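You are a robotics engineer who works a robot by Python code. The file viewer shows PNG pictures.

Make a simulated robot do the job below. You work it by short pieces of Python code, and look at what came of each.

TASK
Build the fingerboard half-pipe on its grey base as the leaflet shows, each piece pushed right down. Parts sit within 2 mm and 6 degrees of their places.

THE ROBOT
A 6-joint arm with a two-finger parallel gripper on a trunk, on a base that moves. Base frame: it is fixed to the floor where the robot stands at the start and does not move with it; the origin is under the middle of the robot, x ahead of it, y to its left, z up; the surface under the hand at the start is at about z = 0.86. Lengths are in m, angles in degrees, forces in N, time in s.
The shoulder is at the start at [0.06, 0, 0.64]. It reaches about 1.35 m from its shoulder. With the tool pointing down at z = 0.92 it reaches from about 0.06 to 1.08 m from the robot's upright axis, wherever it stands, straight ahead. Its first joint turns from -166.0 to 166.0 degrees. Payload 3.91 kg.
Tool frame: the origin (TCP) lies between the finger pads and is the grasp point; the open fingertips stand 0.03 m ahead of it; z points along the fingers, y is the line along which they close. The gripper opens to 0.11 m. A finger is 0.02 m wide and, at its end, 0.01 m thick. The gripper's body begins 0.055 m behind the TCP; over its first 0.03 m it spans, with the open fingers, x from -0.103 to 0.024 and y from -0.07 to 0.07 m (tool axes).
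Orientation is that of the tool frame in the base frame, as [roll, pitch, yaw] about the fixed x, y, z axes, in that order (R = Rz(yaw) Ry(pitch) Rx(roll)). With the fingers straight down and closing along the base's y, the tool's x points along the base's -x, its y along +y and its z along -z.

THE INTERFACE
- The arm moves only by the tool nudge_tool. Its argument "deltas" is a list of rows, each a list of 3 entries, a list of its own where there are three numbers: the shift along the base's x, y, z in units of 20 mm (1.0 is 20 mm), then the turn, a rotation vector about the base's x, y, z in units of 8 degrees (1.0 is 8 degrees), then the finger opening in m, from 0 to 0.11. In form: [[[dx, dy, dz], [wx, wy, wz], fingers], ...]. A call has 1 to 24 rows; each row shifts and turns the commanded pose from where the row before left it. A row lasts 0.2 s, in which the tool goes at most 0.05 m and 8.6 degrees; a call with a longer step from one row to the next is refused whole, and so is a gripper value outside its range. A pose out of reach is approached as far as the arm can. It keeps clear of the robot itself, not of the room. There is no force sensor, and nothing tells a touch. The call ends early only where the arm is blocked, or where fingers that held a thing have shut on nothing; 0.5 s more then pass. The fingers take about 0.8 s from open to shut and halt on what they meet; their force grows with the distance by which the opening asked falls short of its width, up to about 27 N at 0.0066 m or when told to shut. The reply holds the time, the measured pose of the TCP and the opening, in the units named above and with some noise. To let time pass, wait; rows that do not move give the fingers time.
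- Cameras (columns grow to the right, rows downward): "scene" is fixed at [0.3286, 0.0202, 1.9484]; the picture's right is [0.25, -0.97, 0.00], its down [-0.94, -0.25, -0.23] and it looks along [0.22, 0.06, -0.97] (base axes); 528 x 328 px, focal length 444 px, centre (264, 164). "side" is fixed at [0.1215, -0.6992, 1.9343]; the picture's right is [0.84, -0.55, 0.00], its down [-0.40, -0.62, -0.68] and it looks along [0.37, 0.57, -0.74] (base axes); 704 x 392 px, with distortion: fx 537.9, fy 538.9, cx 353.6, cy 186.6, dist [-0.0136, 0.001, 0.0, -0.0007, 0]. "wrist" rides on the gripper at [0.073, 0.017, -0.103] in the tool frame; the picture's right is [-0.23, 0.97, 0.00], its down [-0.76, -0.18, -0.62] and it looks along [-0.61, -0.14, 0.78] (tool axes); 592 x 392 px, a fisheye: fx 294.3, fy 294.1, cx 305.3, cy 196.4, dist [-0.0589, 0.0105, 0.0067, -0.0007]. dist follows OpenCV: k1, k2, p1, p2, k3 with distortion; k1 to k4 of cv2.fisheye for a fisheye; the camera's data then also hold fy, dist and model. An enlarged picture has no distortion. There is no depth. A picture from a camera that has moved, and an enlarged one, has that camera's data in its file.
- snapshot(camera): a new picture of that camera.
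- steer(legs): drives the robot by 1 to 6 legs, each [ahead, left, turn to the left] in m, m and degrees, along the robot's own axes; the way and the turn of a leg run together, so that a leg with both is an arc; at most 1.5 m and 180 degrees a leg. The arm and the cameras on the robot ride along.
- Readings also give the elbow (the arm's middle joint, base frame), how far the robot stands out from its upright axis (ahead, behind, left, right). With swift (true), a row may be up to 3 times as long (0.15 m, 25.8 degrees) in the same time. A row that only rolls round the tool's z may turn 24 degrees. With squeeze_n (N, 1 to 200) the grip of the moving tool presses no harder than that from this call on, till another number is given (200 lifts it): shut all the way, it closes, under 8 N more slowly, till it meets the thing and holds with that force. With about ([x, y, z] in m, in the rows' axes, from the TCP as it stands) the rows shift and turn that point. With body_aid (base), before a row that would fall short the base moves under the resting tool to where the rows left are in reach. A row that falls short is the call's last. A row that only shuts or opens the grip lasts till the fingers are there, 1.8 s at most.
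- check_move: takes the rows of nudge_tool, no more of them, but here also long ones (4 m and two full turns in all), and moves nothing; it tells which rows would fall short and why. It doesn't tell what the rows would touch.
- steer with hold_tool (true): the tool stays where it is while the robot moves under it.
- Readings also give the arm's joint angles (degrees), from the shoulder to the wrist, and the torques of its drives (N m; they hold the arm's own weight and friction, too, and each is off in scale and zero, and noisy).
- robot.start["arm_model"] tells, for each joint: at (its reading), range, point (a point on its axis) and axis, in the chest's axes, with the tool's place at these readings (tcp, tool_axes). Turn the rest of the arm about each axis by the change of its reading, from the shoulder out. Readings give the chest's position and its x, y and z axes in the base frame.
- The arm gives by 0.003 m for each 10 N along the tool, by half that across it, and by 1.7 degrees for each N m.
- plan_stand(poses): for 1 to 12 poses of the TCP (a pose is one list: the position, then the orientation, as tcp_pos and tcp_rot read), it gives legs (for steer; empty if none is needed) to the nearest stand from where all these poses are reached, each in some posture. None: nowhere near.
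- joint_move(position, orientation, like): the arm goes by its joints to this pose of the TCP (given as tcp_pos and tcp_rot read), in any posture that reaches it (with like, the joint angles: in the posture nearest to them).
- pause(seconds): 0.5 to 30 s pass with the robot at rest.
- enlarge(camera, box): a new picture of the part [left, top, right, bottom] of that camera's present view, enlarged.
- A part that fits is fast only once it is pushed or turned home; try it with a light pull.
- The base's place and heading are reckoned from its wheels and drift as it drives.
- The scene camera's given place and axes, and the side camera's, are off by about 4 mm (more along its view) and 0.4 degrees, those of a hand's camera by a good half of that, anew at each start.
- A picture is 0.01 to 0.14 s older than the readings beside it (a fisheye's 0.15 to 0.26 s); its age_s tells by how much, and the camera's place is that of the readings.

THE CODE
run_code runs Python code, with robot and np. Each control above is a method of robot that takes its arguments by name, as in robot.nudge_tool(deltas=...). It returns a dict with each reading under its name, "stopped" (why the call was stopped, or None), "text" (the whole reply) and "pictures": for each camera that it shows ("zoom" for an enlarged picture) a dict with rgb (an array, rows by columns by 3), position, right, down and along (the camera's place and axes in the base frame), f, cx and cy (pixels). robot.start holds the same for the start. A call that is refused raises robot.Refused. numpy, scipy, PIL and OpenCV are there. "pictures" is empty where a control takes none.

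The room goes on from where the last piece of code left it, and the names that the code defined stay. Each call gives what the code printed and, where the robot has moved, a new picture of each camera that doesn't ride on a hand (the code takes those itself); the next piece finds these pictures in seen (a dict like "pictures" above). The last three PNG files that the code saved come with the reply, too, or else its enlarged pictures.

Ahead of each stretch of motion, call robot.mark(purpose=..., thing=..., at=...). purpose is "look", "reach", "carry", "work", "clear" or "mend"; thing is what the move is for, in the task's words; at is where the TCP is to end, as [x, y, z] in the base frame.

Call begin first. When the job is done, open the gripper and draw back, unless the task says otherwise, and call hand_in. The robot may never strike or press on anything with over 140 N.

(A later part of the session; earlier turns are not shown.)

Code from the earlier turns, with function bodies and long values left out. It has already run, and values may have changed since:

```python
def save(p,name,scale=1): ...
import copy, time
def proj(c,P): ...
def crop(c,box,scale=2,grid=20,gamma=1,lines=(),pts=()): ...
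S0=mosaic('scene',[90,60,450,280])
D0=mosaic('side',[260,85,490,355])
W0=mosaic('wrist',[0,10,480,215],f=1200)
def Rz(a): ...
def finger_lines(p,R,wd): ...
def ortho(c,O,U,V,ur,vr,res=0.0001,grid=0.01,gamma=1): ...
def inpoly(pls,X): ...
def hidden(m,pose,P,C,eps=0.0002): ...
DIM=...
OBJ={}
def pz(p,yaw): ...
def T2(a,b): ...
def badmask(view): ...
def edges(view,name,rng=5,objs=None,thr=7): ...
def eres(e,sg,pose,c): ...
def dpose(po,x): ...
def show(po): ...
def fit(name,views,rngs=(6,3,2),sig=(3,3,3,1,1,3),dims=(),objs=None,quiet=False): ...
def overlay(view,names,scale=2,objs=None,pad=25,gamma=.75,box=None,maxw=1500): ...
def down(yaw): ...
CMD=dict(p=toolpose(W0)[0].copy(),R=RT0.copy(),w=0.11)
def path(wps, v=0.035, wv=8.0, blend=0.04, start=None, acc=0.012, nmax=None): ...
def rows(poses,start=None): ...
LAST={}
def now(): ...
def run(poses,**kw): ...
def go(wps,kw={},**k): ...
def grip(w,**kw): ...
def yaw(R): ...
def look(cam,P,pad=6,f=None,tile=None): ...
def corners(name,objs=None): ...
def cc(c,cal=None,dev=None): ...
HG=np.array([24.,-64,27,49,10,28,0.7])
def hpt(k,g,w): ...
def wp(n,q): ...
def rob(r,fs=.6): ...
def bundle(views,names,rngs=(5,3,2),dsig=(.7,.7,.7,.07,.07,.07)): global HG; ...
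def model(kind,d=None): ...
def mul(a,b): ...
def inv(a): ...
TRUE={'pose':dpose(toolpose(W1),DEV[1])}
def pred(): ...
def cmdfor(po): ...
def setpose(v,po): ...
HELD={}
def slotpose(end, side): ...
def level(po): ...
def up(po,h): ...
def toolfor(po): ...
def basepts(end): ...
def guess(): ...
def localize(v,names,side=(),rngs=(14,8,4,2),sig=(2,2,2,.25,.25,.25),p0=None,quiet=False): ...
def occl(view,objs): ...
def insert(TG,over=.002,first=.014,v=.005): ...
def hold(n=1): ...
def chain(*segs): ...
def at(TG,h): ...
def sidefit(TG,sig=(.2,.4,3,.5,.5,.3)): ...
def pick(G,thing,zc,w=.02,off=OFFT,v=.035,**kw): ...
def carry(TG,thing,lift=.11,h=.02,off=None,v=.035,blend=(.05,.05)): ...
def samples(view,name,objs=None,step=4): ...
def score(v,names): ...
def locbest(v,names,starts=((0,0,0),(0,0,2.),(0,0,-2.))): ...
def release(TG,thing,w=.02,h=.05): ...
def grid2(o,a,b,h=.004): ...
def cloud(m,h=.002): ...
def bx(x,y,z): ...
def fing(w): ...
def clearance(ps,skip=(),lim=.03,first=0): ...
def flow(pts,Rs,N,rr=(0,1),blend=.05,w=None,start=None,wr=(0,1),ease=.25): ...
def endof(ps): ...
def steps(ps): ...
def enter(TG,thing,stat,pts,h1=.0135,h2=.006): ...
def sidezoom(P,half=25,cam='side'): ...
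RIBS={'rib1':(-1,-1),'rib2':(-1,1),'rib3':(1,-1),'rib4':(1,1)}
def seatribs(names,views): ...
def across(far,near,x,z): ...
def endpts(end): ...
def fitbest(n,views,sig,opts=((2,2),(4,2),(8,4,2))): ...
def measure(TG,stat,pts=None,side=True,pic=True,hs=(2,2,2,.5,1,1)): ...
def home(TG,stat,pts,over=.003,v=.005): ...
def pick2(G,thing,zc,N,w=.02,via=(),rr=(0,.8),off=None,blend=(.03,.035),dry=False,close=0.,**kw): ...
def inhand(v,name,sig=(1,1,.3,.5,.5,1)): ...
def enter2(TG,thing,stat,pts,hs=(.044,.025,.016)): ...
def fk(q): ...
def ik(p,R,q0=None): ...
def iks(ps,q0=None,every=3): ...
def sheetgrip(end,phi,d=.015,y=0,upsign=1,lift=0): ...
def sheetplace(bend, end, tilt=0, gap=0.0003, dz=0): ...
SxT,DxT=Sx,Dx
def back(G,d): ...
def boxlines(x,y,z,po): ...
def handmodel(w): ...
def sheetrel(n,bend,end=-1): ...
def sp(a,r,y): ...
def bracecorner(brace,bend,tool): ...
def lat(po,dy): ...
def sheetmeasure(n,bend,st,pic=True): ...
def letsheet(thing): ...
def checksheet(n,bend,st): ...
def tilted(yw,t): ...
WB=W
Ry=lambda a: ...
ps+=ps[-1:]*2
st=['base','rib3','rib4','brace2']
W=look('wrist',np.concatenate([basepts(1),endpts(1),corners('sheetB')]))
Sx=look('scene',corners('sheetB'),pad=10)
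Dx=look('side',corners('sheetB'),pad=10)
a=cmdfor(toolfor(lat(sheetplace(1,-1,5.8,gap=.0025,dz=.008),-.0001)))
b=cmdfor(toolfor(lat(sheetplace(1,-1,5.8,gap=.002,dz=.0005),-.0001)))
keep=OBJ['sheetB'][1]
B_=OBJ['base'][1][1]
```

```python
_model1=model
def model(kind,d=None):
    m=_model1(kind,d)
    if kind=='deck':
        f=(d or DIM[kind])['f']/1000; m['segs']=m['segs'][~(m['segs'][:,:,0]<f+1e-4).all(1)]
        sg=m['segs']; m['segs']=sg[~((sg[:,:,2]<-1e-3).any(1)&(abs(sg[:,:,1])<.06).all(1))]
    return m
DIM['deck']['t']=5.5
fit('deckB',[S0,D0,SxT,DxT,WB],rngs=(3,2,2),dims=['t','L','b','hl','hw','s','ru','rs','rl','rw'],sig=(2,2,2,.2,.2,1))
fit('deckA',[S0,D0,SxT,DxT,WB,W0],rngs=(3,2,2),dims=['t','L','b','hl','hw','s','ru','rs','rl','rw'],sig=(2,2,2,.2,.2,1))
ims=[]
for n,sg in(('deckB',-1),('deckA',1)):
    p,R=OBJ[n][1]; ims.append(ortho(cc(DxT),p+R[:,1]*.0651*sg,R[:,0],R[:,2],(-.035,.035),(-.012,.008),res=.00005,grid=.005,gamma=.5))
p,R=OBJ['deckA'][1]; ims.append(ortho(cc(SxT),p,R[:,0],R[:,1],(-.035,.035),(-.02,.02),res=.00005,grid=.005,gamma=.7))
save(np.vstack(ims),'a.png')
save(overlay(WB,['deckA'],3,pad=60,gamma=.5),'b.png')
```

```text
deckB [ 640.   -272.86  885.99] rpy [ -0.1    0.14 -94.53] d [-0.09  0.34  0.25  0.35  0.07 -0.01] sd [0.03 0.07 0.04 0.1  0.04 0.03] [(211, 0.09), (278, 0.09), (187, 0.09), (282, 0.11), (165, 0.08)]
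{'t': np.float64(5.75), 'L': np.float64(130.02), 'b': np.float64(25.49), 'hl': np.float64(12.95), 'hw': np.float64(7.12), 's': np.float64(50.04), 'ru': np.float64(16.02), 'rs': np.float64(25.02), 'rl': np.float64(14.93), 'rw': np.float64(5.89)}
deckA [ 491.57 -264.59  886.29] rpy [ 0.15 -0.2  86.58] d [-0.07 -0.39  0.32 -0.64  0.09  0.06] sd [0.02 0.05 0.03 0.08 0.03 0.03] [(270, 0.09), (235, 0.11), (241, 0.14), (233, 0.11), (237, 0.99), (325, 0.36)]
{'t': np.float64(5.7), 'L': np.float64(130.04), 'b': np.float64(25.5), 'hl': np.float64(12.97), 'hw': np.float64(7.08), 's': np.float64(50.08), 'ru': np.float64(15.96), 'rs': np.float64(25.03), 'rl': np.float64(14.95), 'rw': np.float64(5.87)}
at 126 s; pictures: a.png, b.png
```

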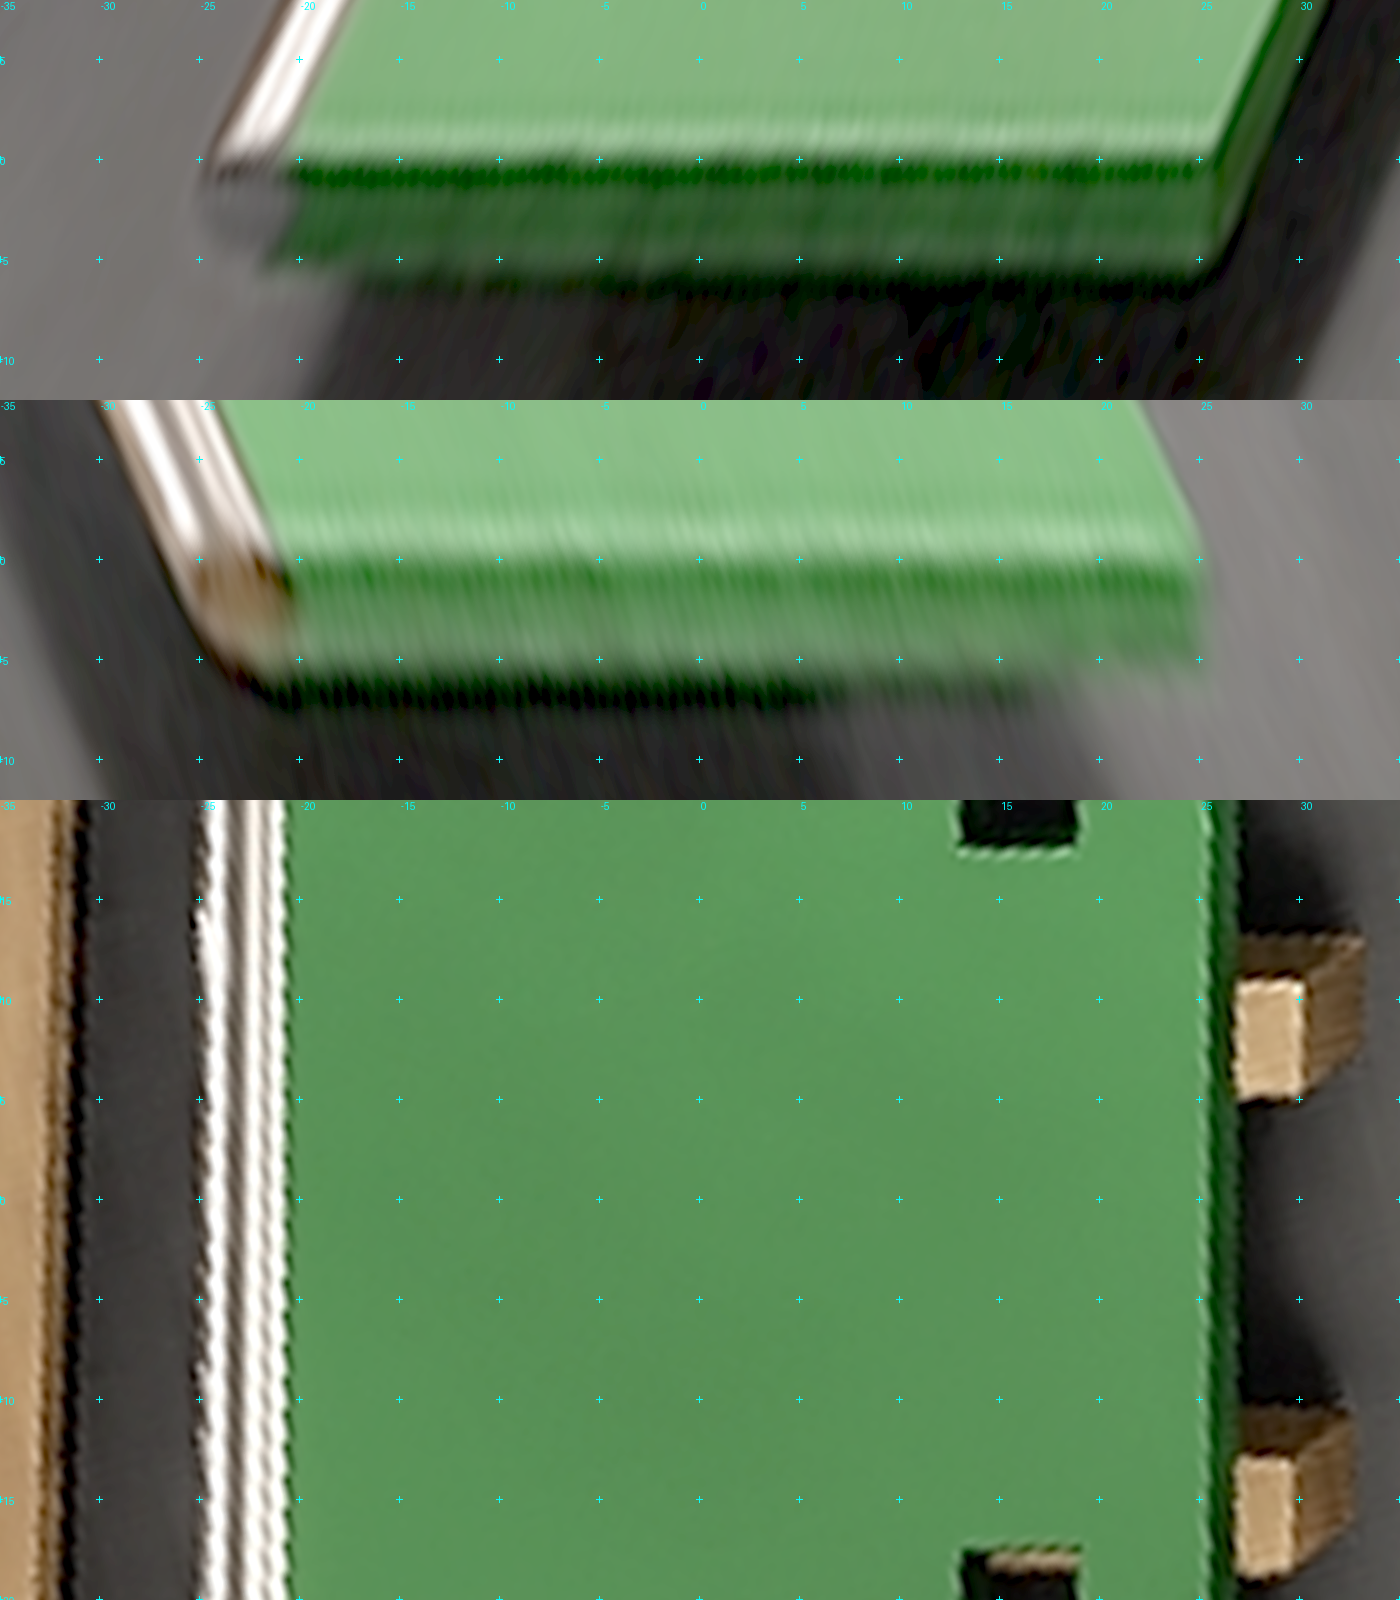

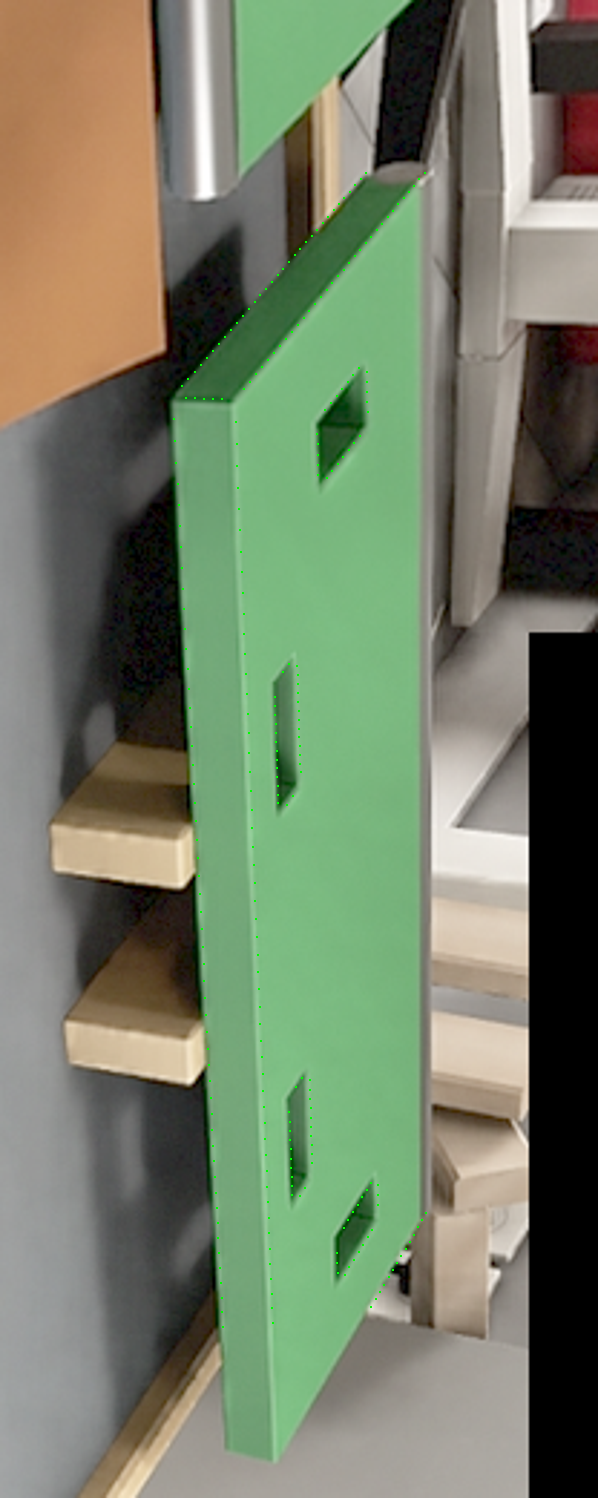

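```python
DIM['deck'].update(t=5.85,f=-22.5)
def deckgrip(n,depth=.0043):
    p,R=OBJ[n][1]; y=yaw(R)+90; y=y if np.cos(np.radians(y))<0 else y+180
    return (p+[0,0,.0301-depth],down(y))
G=deckgrip('deckA'); p=CMD['p']; cp=G[0]+[0,0,.018]-np.array([-.0015,-.004,.0015])
Rs=[tilted(354.7-178*u,-29*(1-min(1,u*2.5))) for u in np.linspace(0,1,11)[1:-1]]+[G[1]]
ps=flow([p+[-.005,-.005,.04],np.r_[cp[:2],1.02],cp],Rs,22,rr=(0,.92),blend=[.035,.09],w=.066,ease=.17); ps+=ps[-1:]*2
print(steps(ps)); clearance(ps,lim=.03); t=robot.check_move(deltas=rows(ps))['text']; print(t)
assert t.startswith('every')
robot.mark(purpose='reach',thing='first green deck',at=G[0].tolist())
run(ps,swift=True)
def deckhover(n,st):
    W=look('wrist',np.concatenate([corners(q) for q in st])); locbest(W,st); localize(W,st,p0=TRUE['pose'],rngs=(2,))
    print('rel to grasp',show(mul(inv(G),TRUE['pose'])))
    save(overlay(W,st,maxw=900,pad=100),'a.png')
    FL=finger_lines(*TRUE['pose'],LAST['r']['width']+.0017); z=sidezoom(TRUE['pose'][0],45); pts=[mul(TRUE['pose'],pz(hpt(('s',k),HG,0),0))[0] for k in(-2,-1,1,2)]
    save(crop(cc(z),[0,0,704,390],2,0,.7,lines=FL,pts=pts),'b.png')
deckhover('deckA',['deckA','deckB'])
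```

```text
max step 45 mm 9.1 deg
   ('fingers', 'deckA') [(20, 25), (21, 15), (22, 15), (23, 15)]
   ('fingers', 'tray') [(21, 27), (22, 27), (23, 27)]
every row is in reach
t 131.4 n 24 cmd [ 493.1 -260.6  928.6] cam-cmd [-0.77 -2.29  1.6 ] [-0.03  0.1   0.16] read-cmd [-0.3 -2.   4. ] w 0.066 
   q [31.3, -8.0, 0.0, 112.7, 0.0, 75.2, -28.2] tq [-1.39, -11.96, 0.83, -20.45, -0.26, -0.43, -0.1]
tool [ 492.14 -264.24  930.48] rpy [179.95  -0.19 176.79] true-cmd [-0.93 -3.65  1.88] [0.06 0.18 0.21] sd [0.11 0.19 0.13 0.23 0.14 0.04] [(432, 0.17)]
rel to grasp [ -0.55   0.38 -18.38] rpy [-0.05  0.19 -0.21]
at 131 s; pictures: scene, side, a.png, b.png
```

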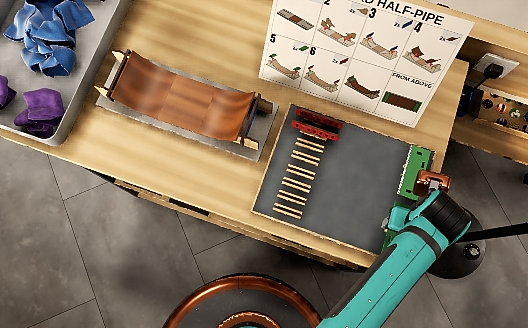

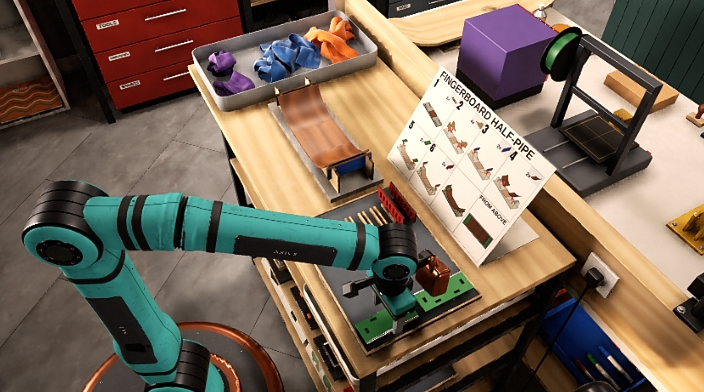

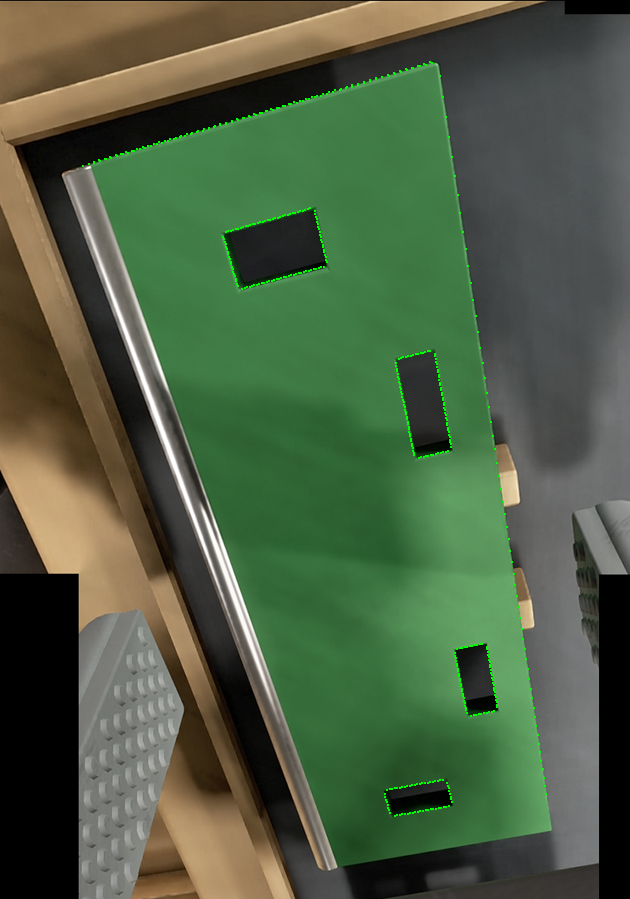

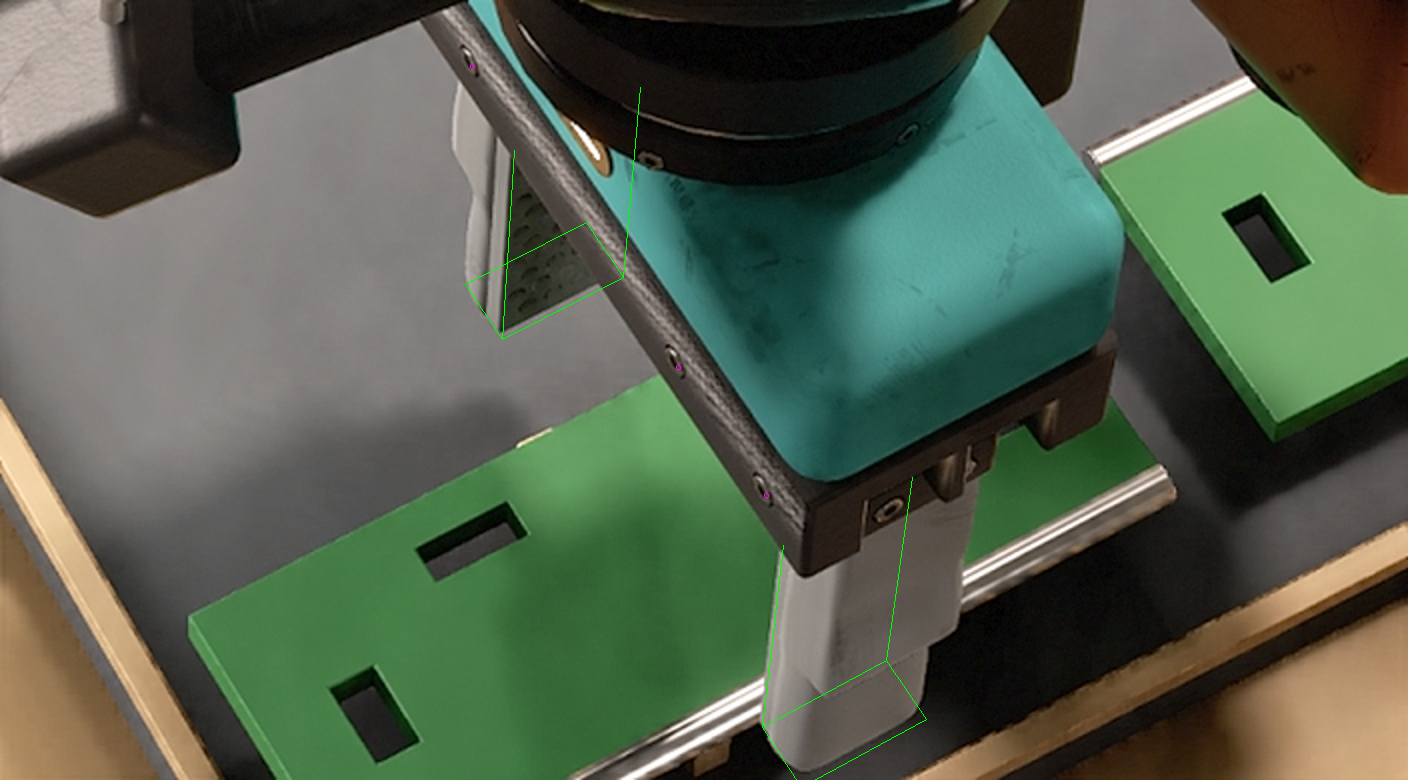

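```python
def deckpick(n,thing):
    robot.mark(purpose='reach',thing=thing,at=G[0].tolist())
    run(chain(([(*cmdfor(up(G,-.0003)),.06)],dict(v=.008,acc=.005)),1,0.),squeeze_n=20)
    W=look('wrist',corners(n)); T0=pred()
    locbest(W,[n]); localize(W,[n],p0=TRUE['pose'],rngs=(2,)); HELD.update(n=n,rel=mul(inv(TRUE['pose']),OBJ[n][1]),hs=(1,1,1,1,1,1)); print('in hand',show(HELD['rel']))
    Dx=look('side',corners(n),pad=10); Dx['hand']=W['hand']
    a=overlay(W,[n],maxw=800,pad=100); b=overlay(Dx,[n],2,pad=40); h=max(len(a),len(b)); save(np.hstack([np.pad(q,((0,h-len(q)),(0,0),(0,0))) for q in(a,b)]),'a.png')
deckpick('deckA','first green deck')
Sx=look('scene',corners('base'),pad=12);Dx=look('side',corners('base'),pad=20)
o2=copy.deepcopy(OBJ); fit('base',[Sx,Dx],objs=o2)
seatribs(RIBS,[Sx,Dx])
for n in('brace1','brace2'): fit(n,[Sx,Dx],quiet=True,rngs=(2,2),sig=(1,1,.3,.3,.3,.3)); print(n,show(mul(inv(OBJ['base'][1]),OBJ[n][1])))
```

```text
t 133.8 n 6 cmd [ 492.5 -260.9  909.9] cam-cmd [-0.97 -1.36  3.39] [-0.05 -0.1  -0.01] read-cmd [-1.6 -0.6  3.3] w 0.0498 
   q [31.4, -7.9, 0.0, 114.6, 0.1, 73.0, -27.8] tq [-1.46, -10.65, 1.32, -19.47, -0.15, -0.25, -0.19]
tool [ 490.74 -264.65  911.51] rpy [179.88   0.13 176.49] true-cmd [-1.75 -3.72  1.61] [0.17 0.05 0.12] sd [0.07 0.11 0.16 0.24 0.15 0.05] [(383, 0.25)]
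in hand [-0.76  0.06 25.23] rpy [-179.72    0.08   89.91]
base [669.5  315.61 875.72] rpy [ 0.26 -0.03 85.11] d [-0.06  0.02  0.04  0.06  0.26  0.02] sd [0.05 0.05 0.1  0.02 0.05 0.02] [(441, 0.22), (341, 0.25)]
rib1 [ 0.52  0.11 -0.11] rpy [-0.08  0.04 -0.16] notch [-172.99  -50.24   64.29]
rib2 [ 0.53  0.14 -0.1 ] rpy [-0.11  0.01 -0.36] notch [-172.97   49.89   64.29]
rib3 [-0.37  0.14 -0.1 ] rpy [ 0.21 -0.01  0.2 ] notch [172.05 -50.12  64.3 ]
rib4 [-0.25 -0.42 -0.1 ] rpy [ 0.17 -0.01  0.22] notch [172.17  49.51  64.3 ]
brace1 [-173.19   -0.59   63.64] rpy [-0.14 -0.17 90.09]
brace2 [171.78  -0.29  63.73] rpy [-0.15 -0.12 90.02]
at 134 s; pictures: scene, side, a.png
```

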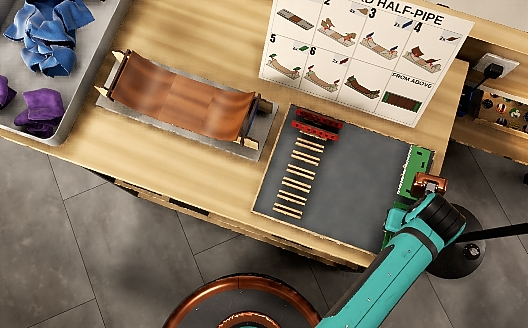

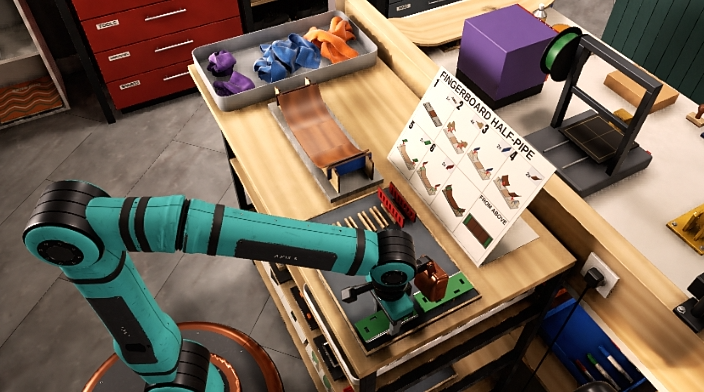

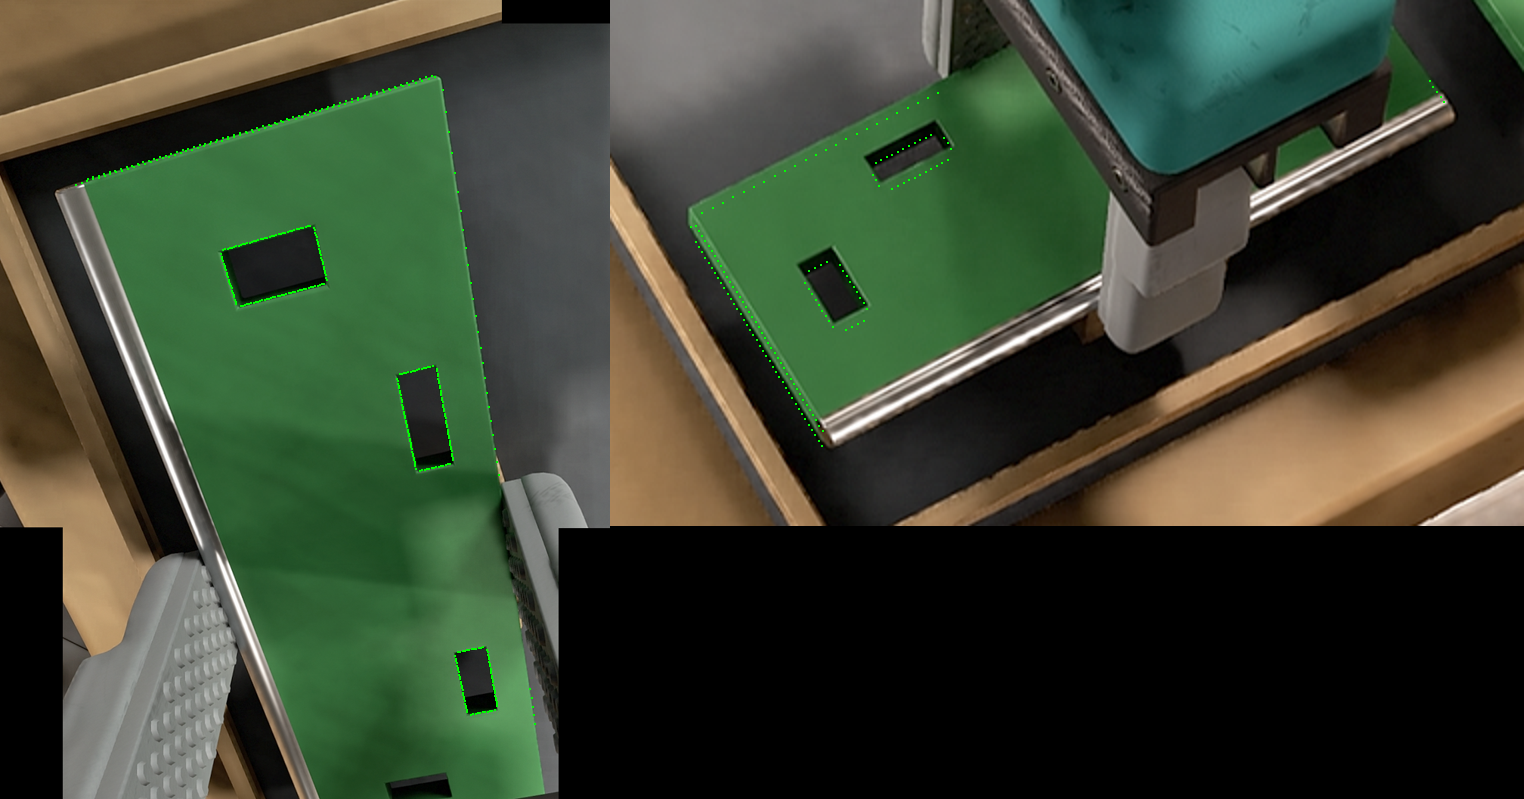

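```python
def decktarget(end):
    far,near=('rib3','rib4') if end>0 else ('rib1','rib2'); p,R=across(far,near,.0271,.0644+.0058); return (p,Rz(yaw(R)-90*end))
TG=decktarget(1); print(show(TG))
T=toolfor(up(TG,.016)); cp=T[0]-np.array([-.0015,.0005,.001]); cR=cmdfor(T)[1]; p=CMD['p']
ps=flow([p+[0,0,.115],np.r_[cp[:2],1.03],cp],[cR],22,blend=[.08,.035],ease=.17); ps+=ps[-1:]*2
print(steps(ps)); clearance(ps,lim=.03,first=1)
robot.mark(purpose='carry',thing='first green deck',at=toolfor(TG)[0].tolist())
run(ps)
st=['base','rib4','brace2','sheetB']
measure(TG,st,np.concatenate([basepts(1),endpts(1)])); sidefit(TG,(1,1,.5,.5,.5,1))
```

```text
[685.86 501.99 945.78] rpy [ 0.    0.   85.02]
max step 47 mm 0.1 deg
   ('fingers', 'sheetB') [(20, 27), (21, 15), (22, 15), (23, 15)]
   ('held', 'rib3') [(20, 22), (21, 10), (22, 10), (23, 10)]
   ('held', 'rib4') [(20, 22), (21, 10), (22, 10), (23, 10)]
   ('held', 'brace2') [(20, 28), (21, 16), (22, 16), (23, 16)]
   ('held', 'sheetB') [(20, 26), (21, 14), (22, 14), (23, 14)]
   ('fingers', 'brace2') [(21, 21), (22, 21), (23, 21)]
t 139.4 n 24 cmd [686.5 501.5 986. ] cam-cmd [-1.76 -2.29  2.84] [-0.27 -0.1   0.13] read-cmd [-1.5 -2.   4.1] w 0.0498 
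   q [-38.8, 20.0, 0.0, 73.0, -0.7, 86.8, 43.9] tq [-0.99, -31.73, 1.4, -20.33, -0.4, -0.44, -0.16]
wrist only [-0.67  0.58 17.63] rpy [-0.03  0.46 -0.04]
tool [684.22 501.76 988.28] rpy [-179.45    0.42  174.94] true-cmd [-2.25  0.22  2.27] [-0.31 -0.05  0.13] sd [0.07 0.12 0.16 0.06 0.05 0.02] [(259, 0.1), (40, 0.92), (41, 1.06), (280, 0.24), (92, 1.22)]
in hand [-0.9   0.03 25.2 ] rpy [-179.6    -0.01   89.98]
REL [-0.59  0.52 17.3 ] rpy [-0.02  0.56 -0.06]
side only [-1.35 -0.06 17.05] rpy [0.14 0.49 0.09]
at 139 s; pictures: scene, side, a.png
```

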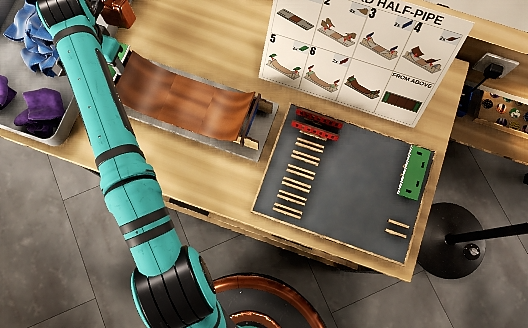

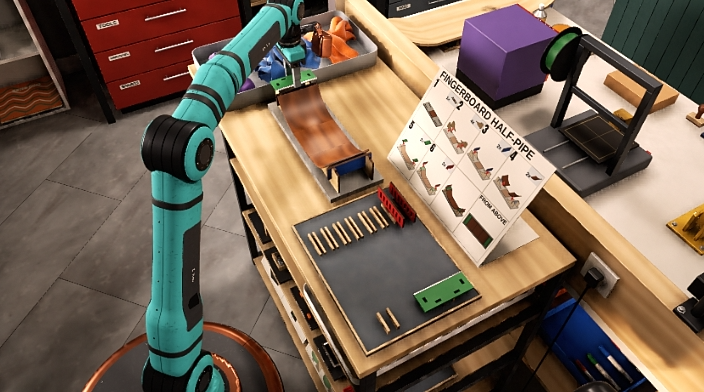

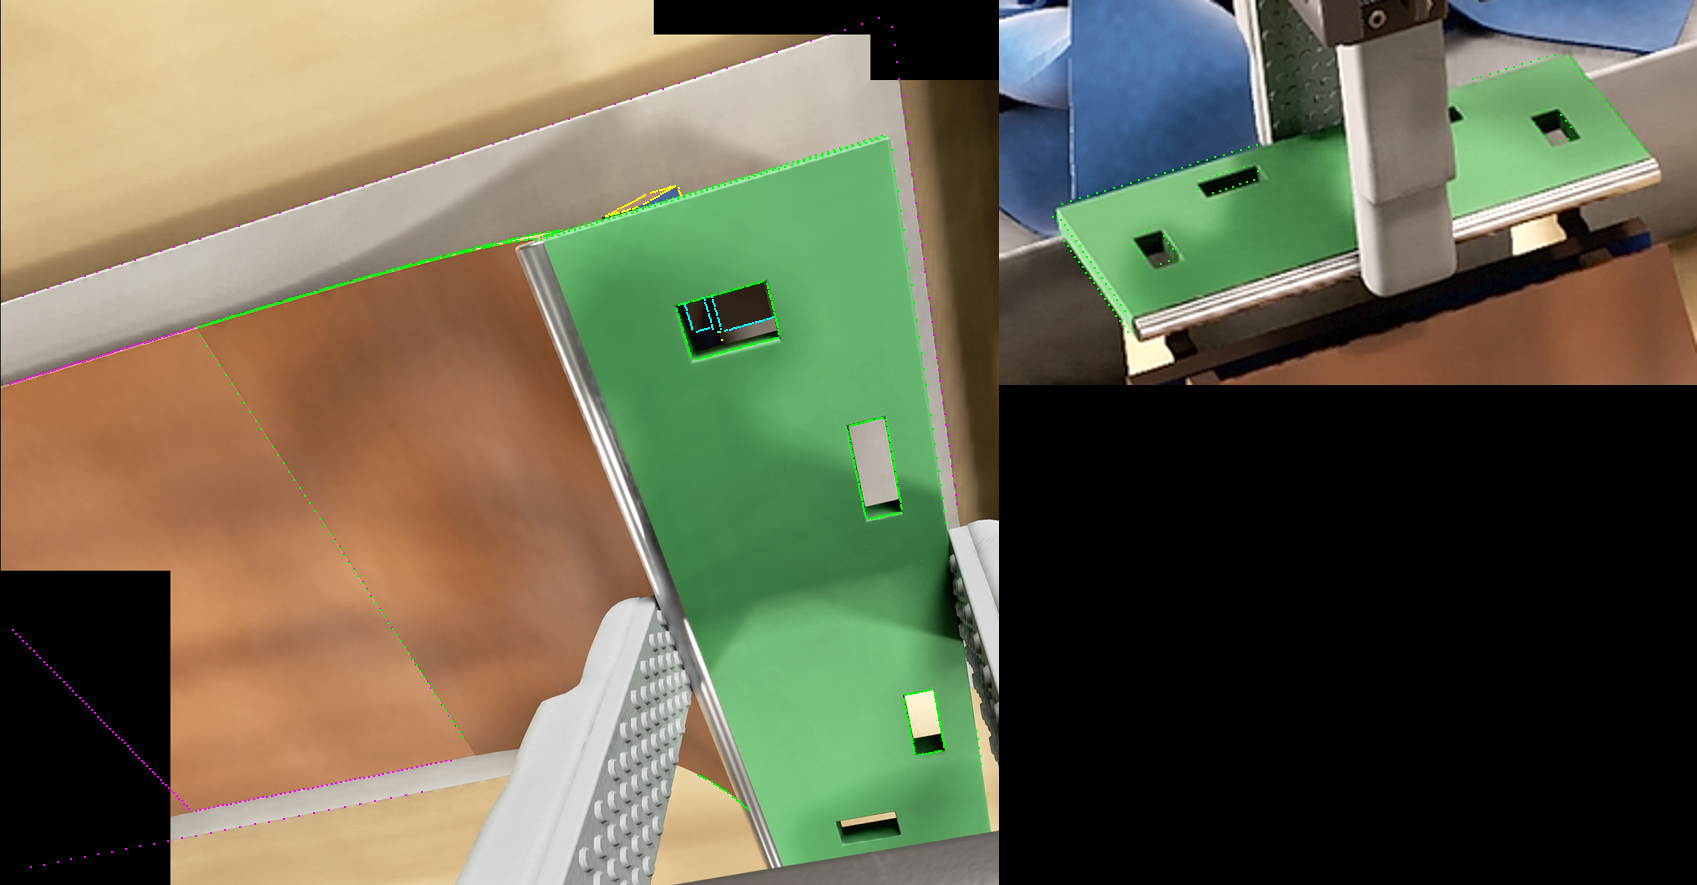

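```python
def holeview(n,rib,name='b.png'):
    W=LAST['W']; P=mul(OBJ[rib][1],pz([.027,0,.07],0))[0]; uv=proj(cc(W),P)[0]; b=[uv[0]-110,uv[1]-70,uv[0]+110,uv[1]+70]
    save(np.hstack([overlay(W,[n,rib],4,box=b,gamma=.45),crop(W,b,4,0,.45)]),name)
robot.mark(purpose='carry',thing='first green deck',at=toolfor(TG)[0].tolist())
run(chain(([at(TG,.008)],dict(v=.004,acc=.004)),3))
measure(TG,st,np.concatenate([basepts(1),endpts(1)])); sidefit(TG,(1,1,.5,.5,.5,1)); holeview('deckA','rib4')
```

```text
t 140.6 n 6 cmd [687.  501.8 976.7] cam-cmd [-2.28 -3.    2.65] [-0.46  0.13  0.01] read-cmd [-0.5 -2.5  3.5] w 0.0498 
   q [-38.7, 20.0, 0.0, 73.9, -0.2, 85.7, 43.8] tq [-1.52, -31.26, 1.62, -20.56, -0.36, -0.43, -0.26]
wrist only [-1.   -0.47  8.21] rpy [ 0.45 -1.28 -0.03]
tool [685.25 501.11 979.46] rpy [-179.87    0.19  174.93] true-cmd [-1.78 -0.73  2.75] [-0.43  0.18  0.06] sd [0.06 0.09 0.11 0.04 0.05 0.02] [(258, 0.08), (33, 0.36), (46, 0.68), (322, 0.3), (104, 0.39)]
in hand [-0.93  0.02 25.51] rpy [-179.35    1.39   89.94]
REL [-0.98 -0.48  8.17] rpy [ 0.47 -1.26 -0.03]
side only [-1.13 -0.59  8.2 ] rpy [ 0.63 -1.22  0.1 ]
at 141 s; pictures: scene, side, a.png, b.png
```

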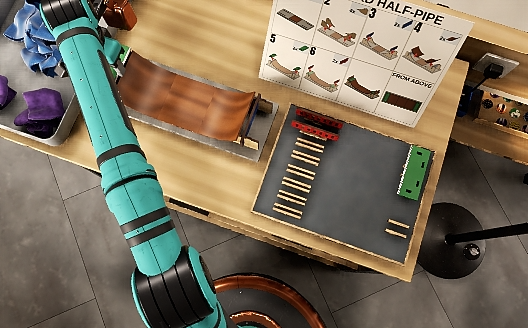

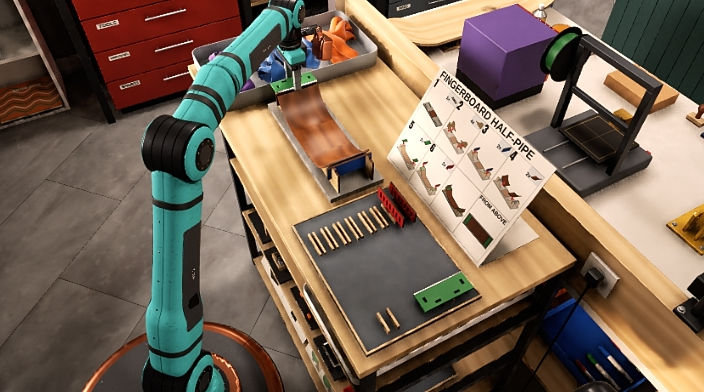

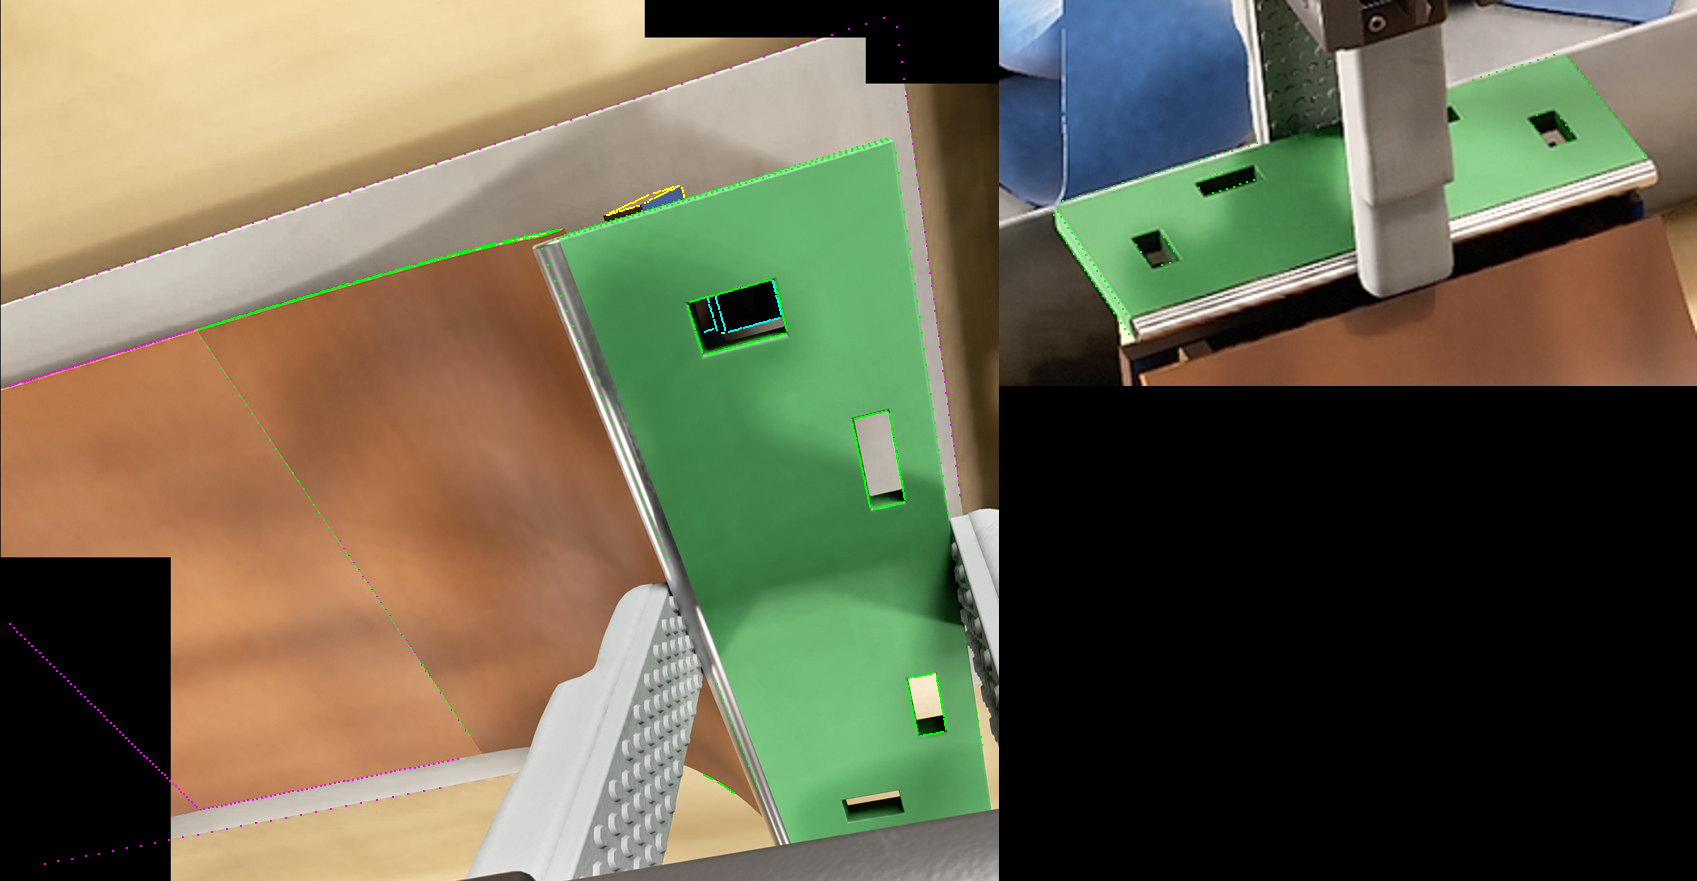

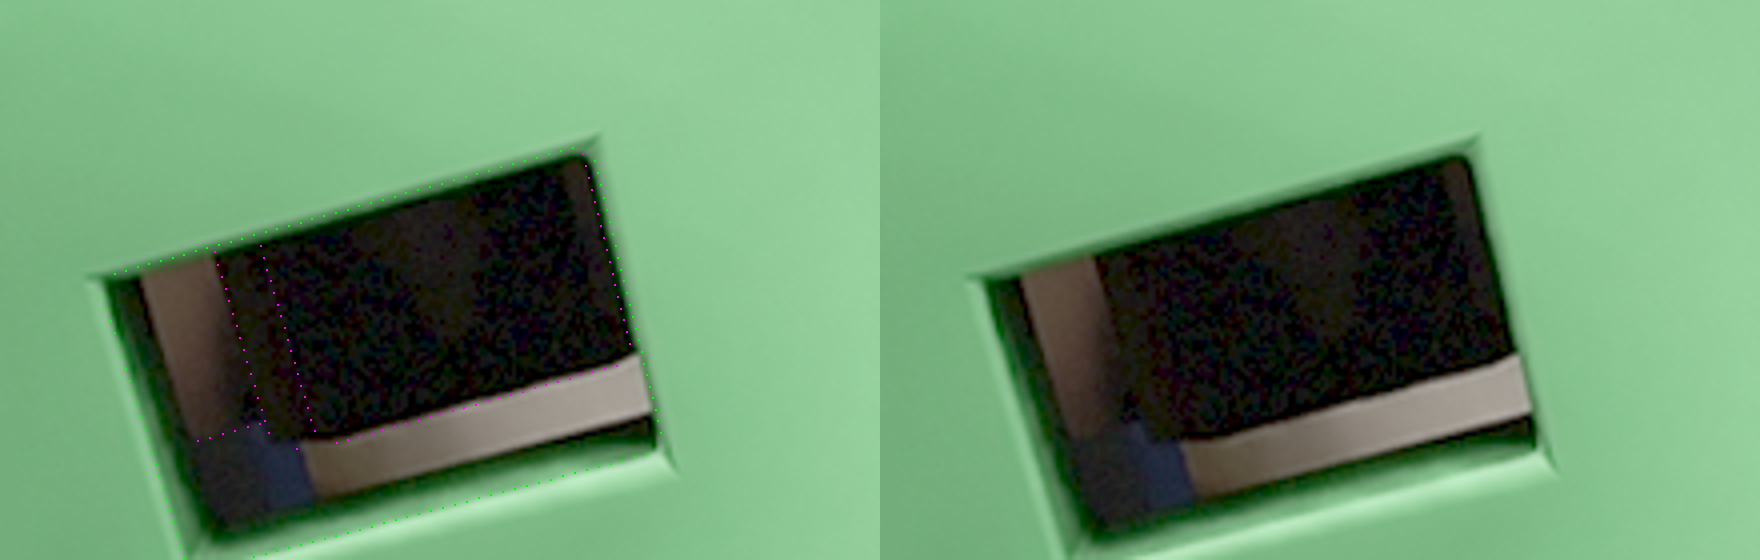

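```python
def nud(TG,d): return CMD['p']+TG[1]@np.array(d)/1000
robot.mark(purpose='work',thing='first green deck, pushed onto the tabs',at=toolfor(TG)[0].tolist())
run(chain(([(nud(TG,[1.0,.5,-.7]),None,None)],dict(v=.002,acc=.002)),([(nud(TG,[1.0,.5,-5]),None,None)],dict(v=.0015,acc=.0015)),3))
measure(TG,st,np.concatenate([basepts(1),endpts(1)])); sidefit(TG,(.5,.5,2,.5,.5,1)); holeview('deckA','rib4')
```

```text
t 142.1 n 7 cmd [686.6 502.9 971.7] cam-cmd [-3.04 -3.1   2.34] [-0.37  0.11  0.  ] read-cmd [-1.3 -2.2  3.6] w 0.0498 
   q [-38.8, 20.0, 0.0, 74.5, -0.2, 85.2, 43.9] tq [-1.86, -31.55, 1.08, -20.55, -0.45, -0.32, -0.23]
wrist only [-0.89  0.39  3.86] rpy [ 0.45 -2.03  0.09]
tool [684.31 501.02 974.6 ] rpy [179.79   0.27 175.01] true-cmd [-2.31 -1.85  2.9 ] [-0.1   0.06  0.14] sd [0.07 0.09 0.15 0.05 0.06 0.03] [(258, 0.35), (3, 0.35), (20, 1.4), (317, 0.38), (108, 0.57)]
in hand [-0.95  0.04 25.62] rpy [-179.32    1.68   89.92]
REL [-0.97  0.38  3.21] rpy [ 0.41 -1.89  0.07]
side only [-1.06  0.19  2.88] rpy [ 0.53 -1.4   0.38]
at 142 s; pictures: scene, side, a.png, b.png
```

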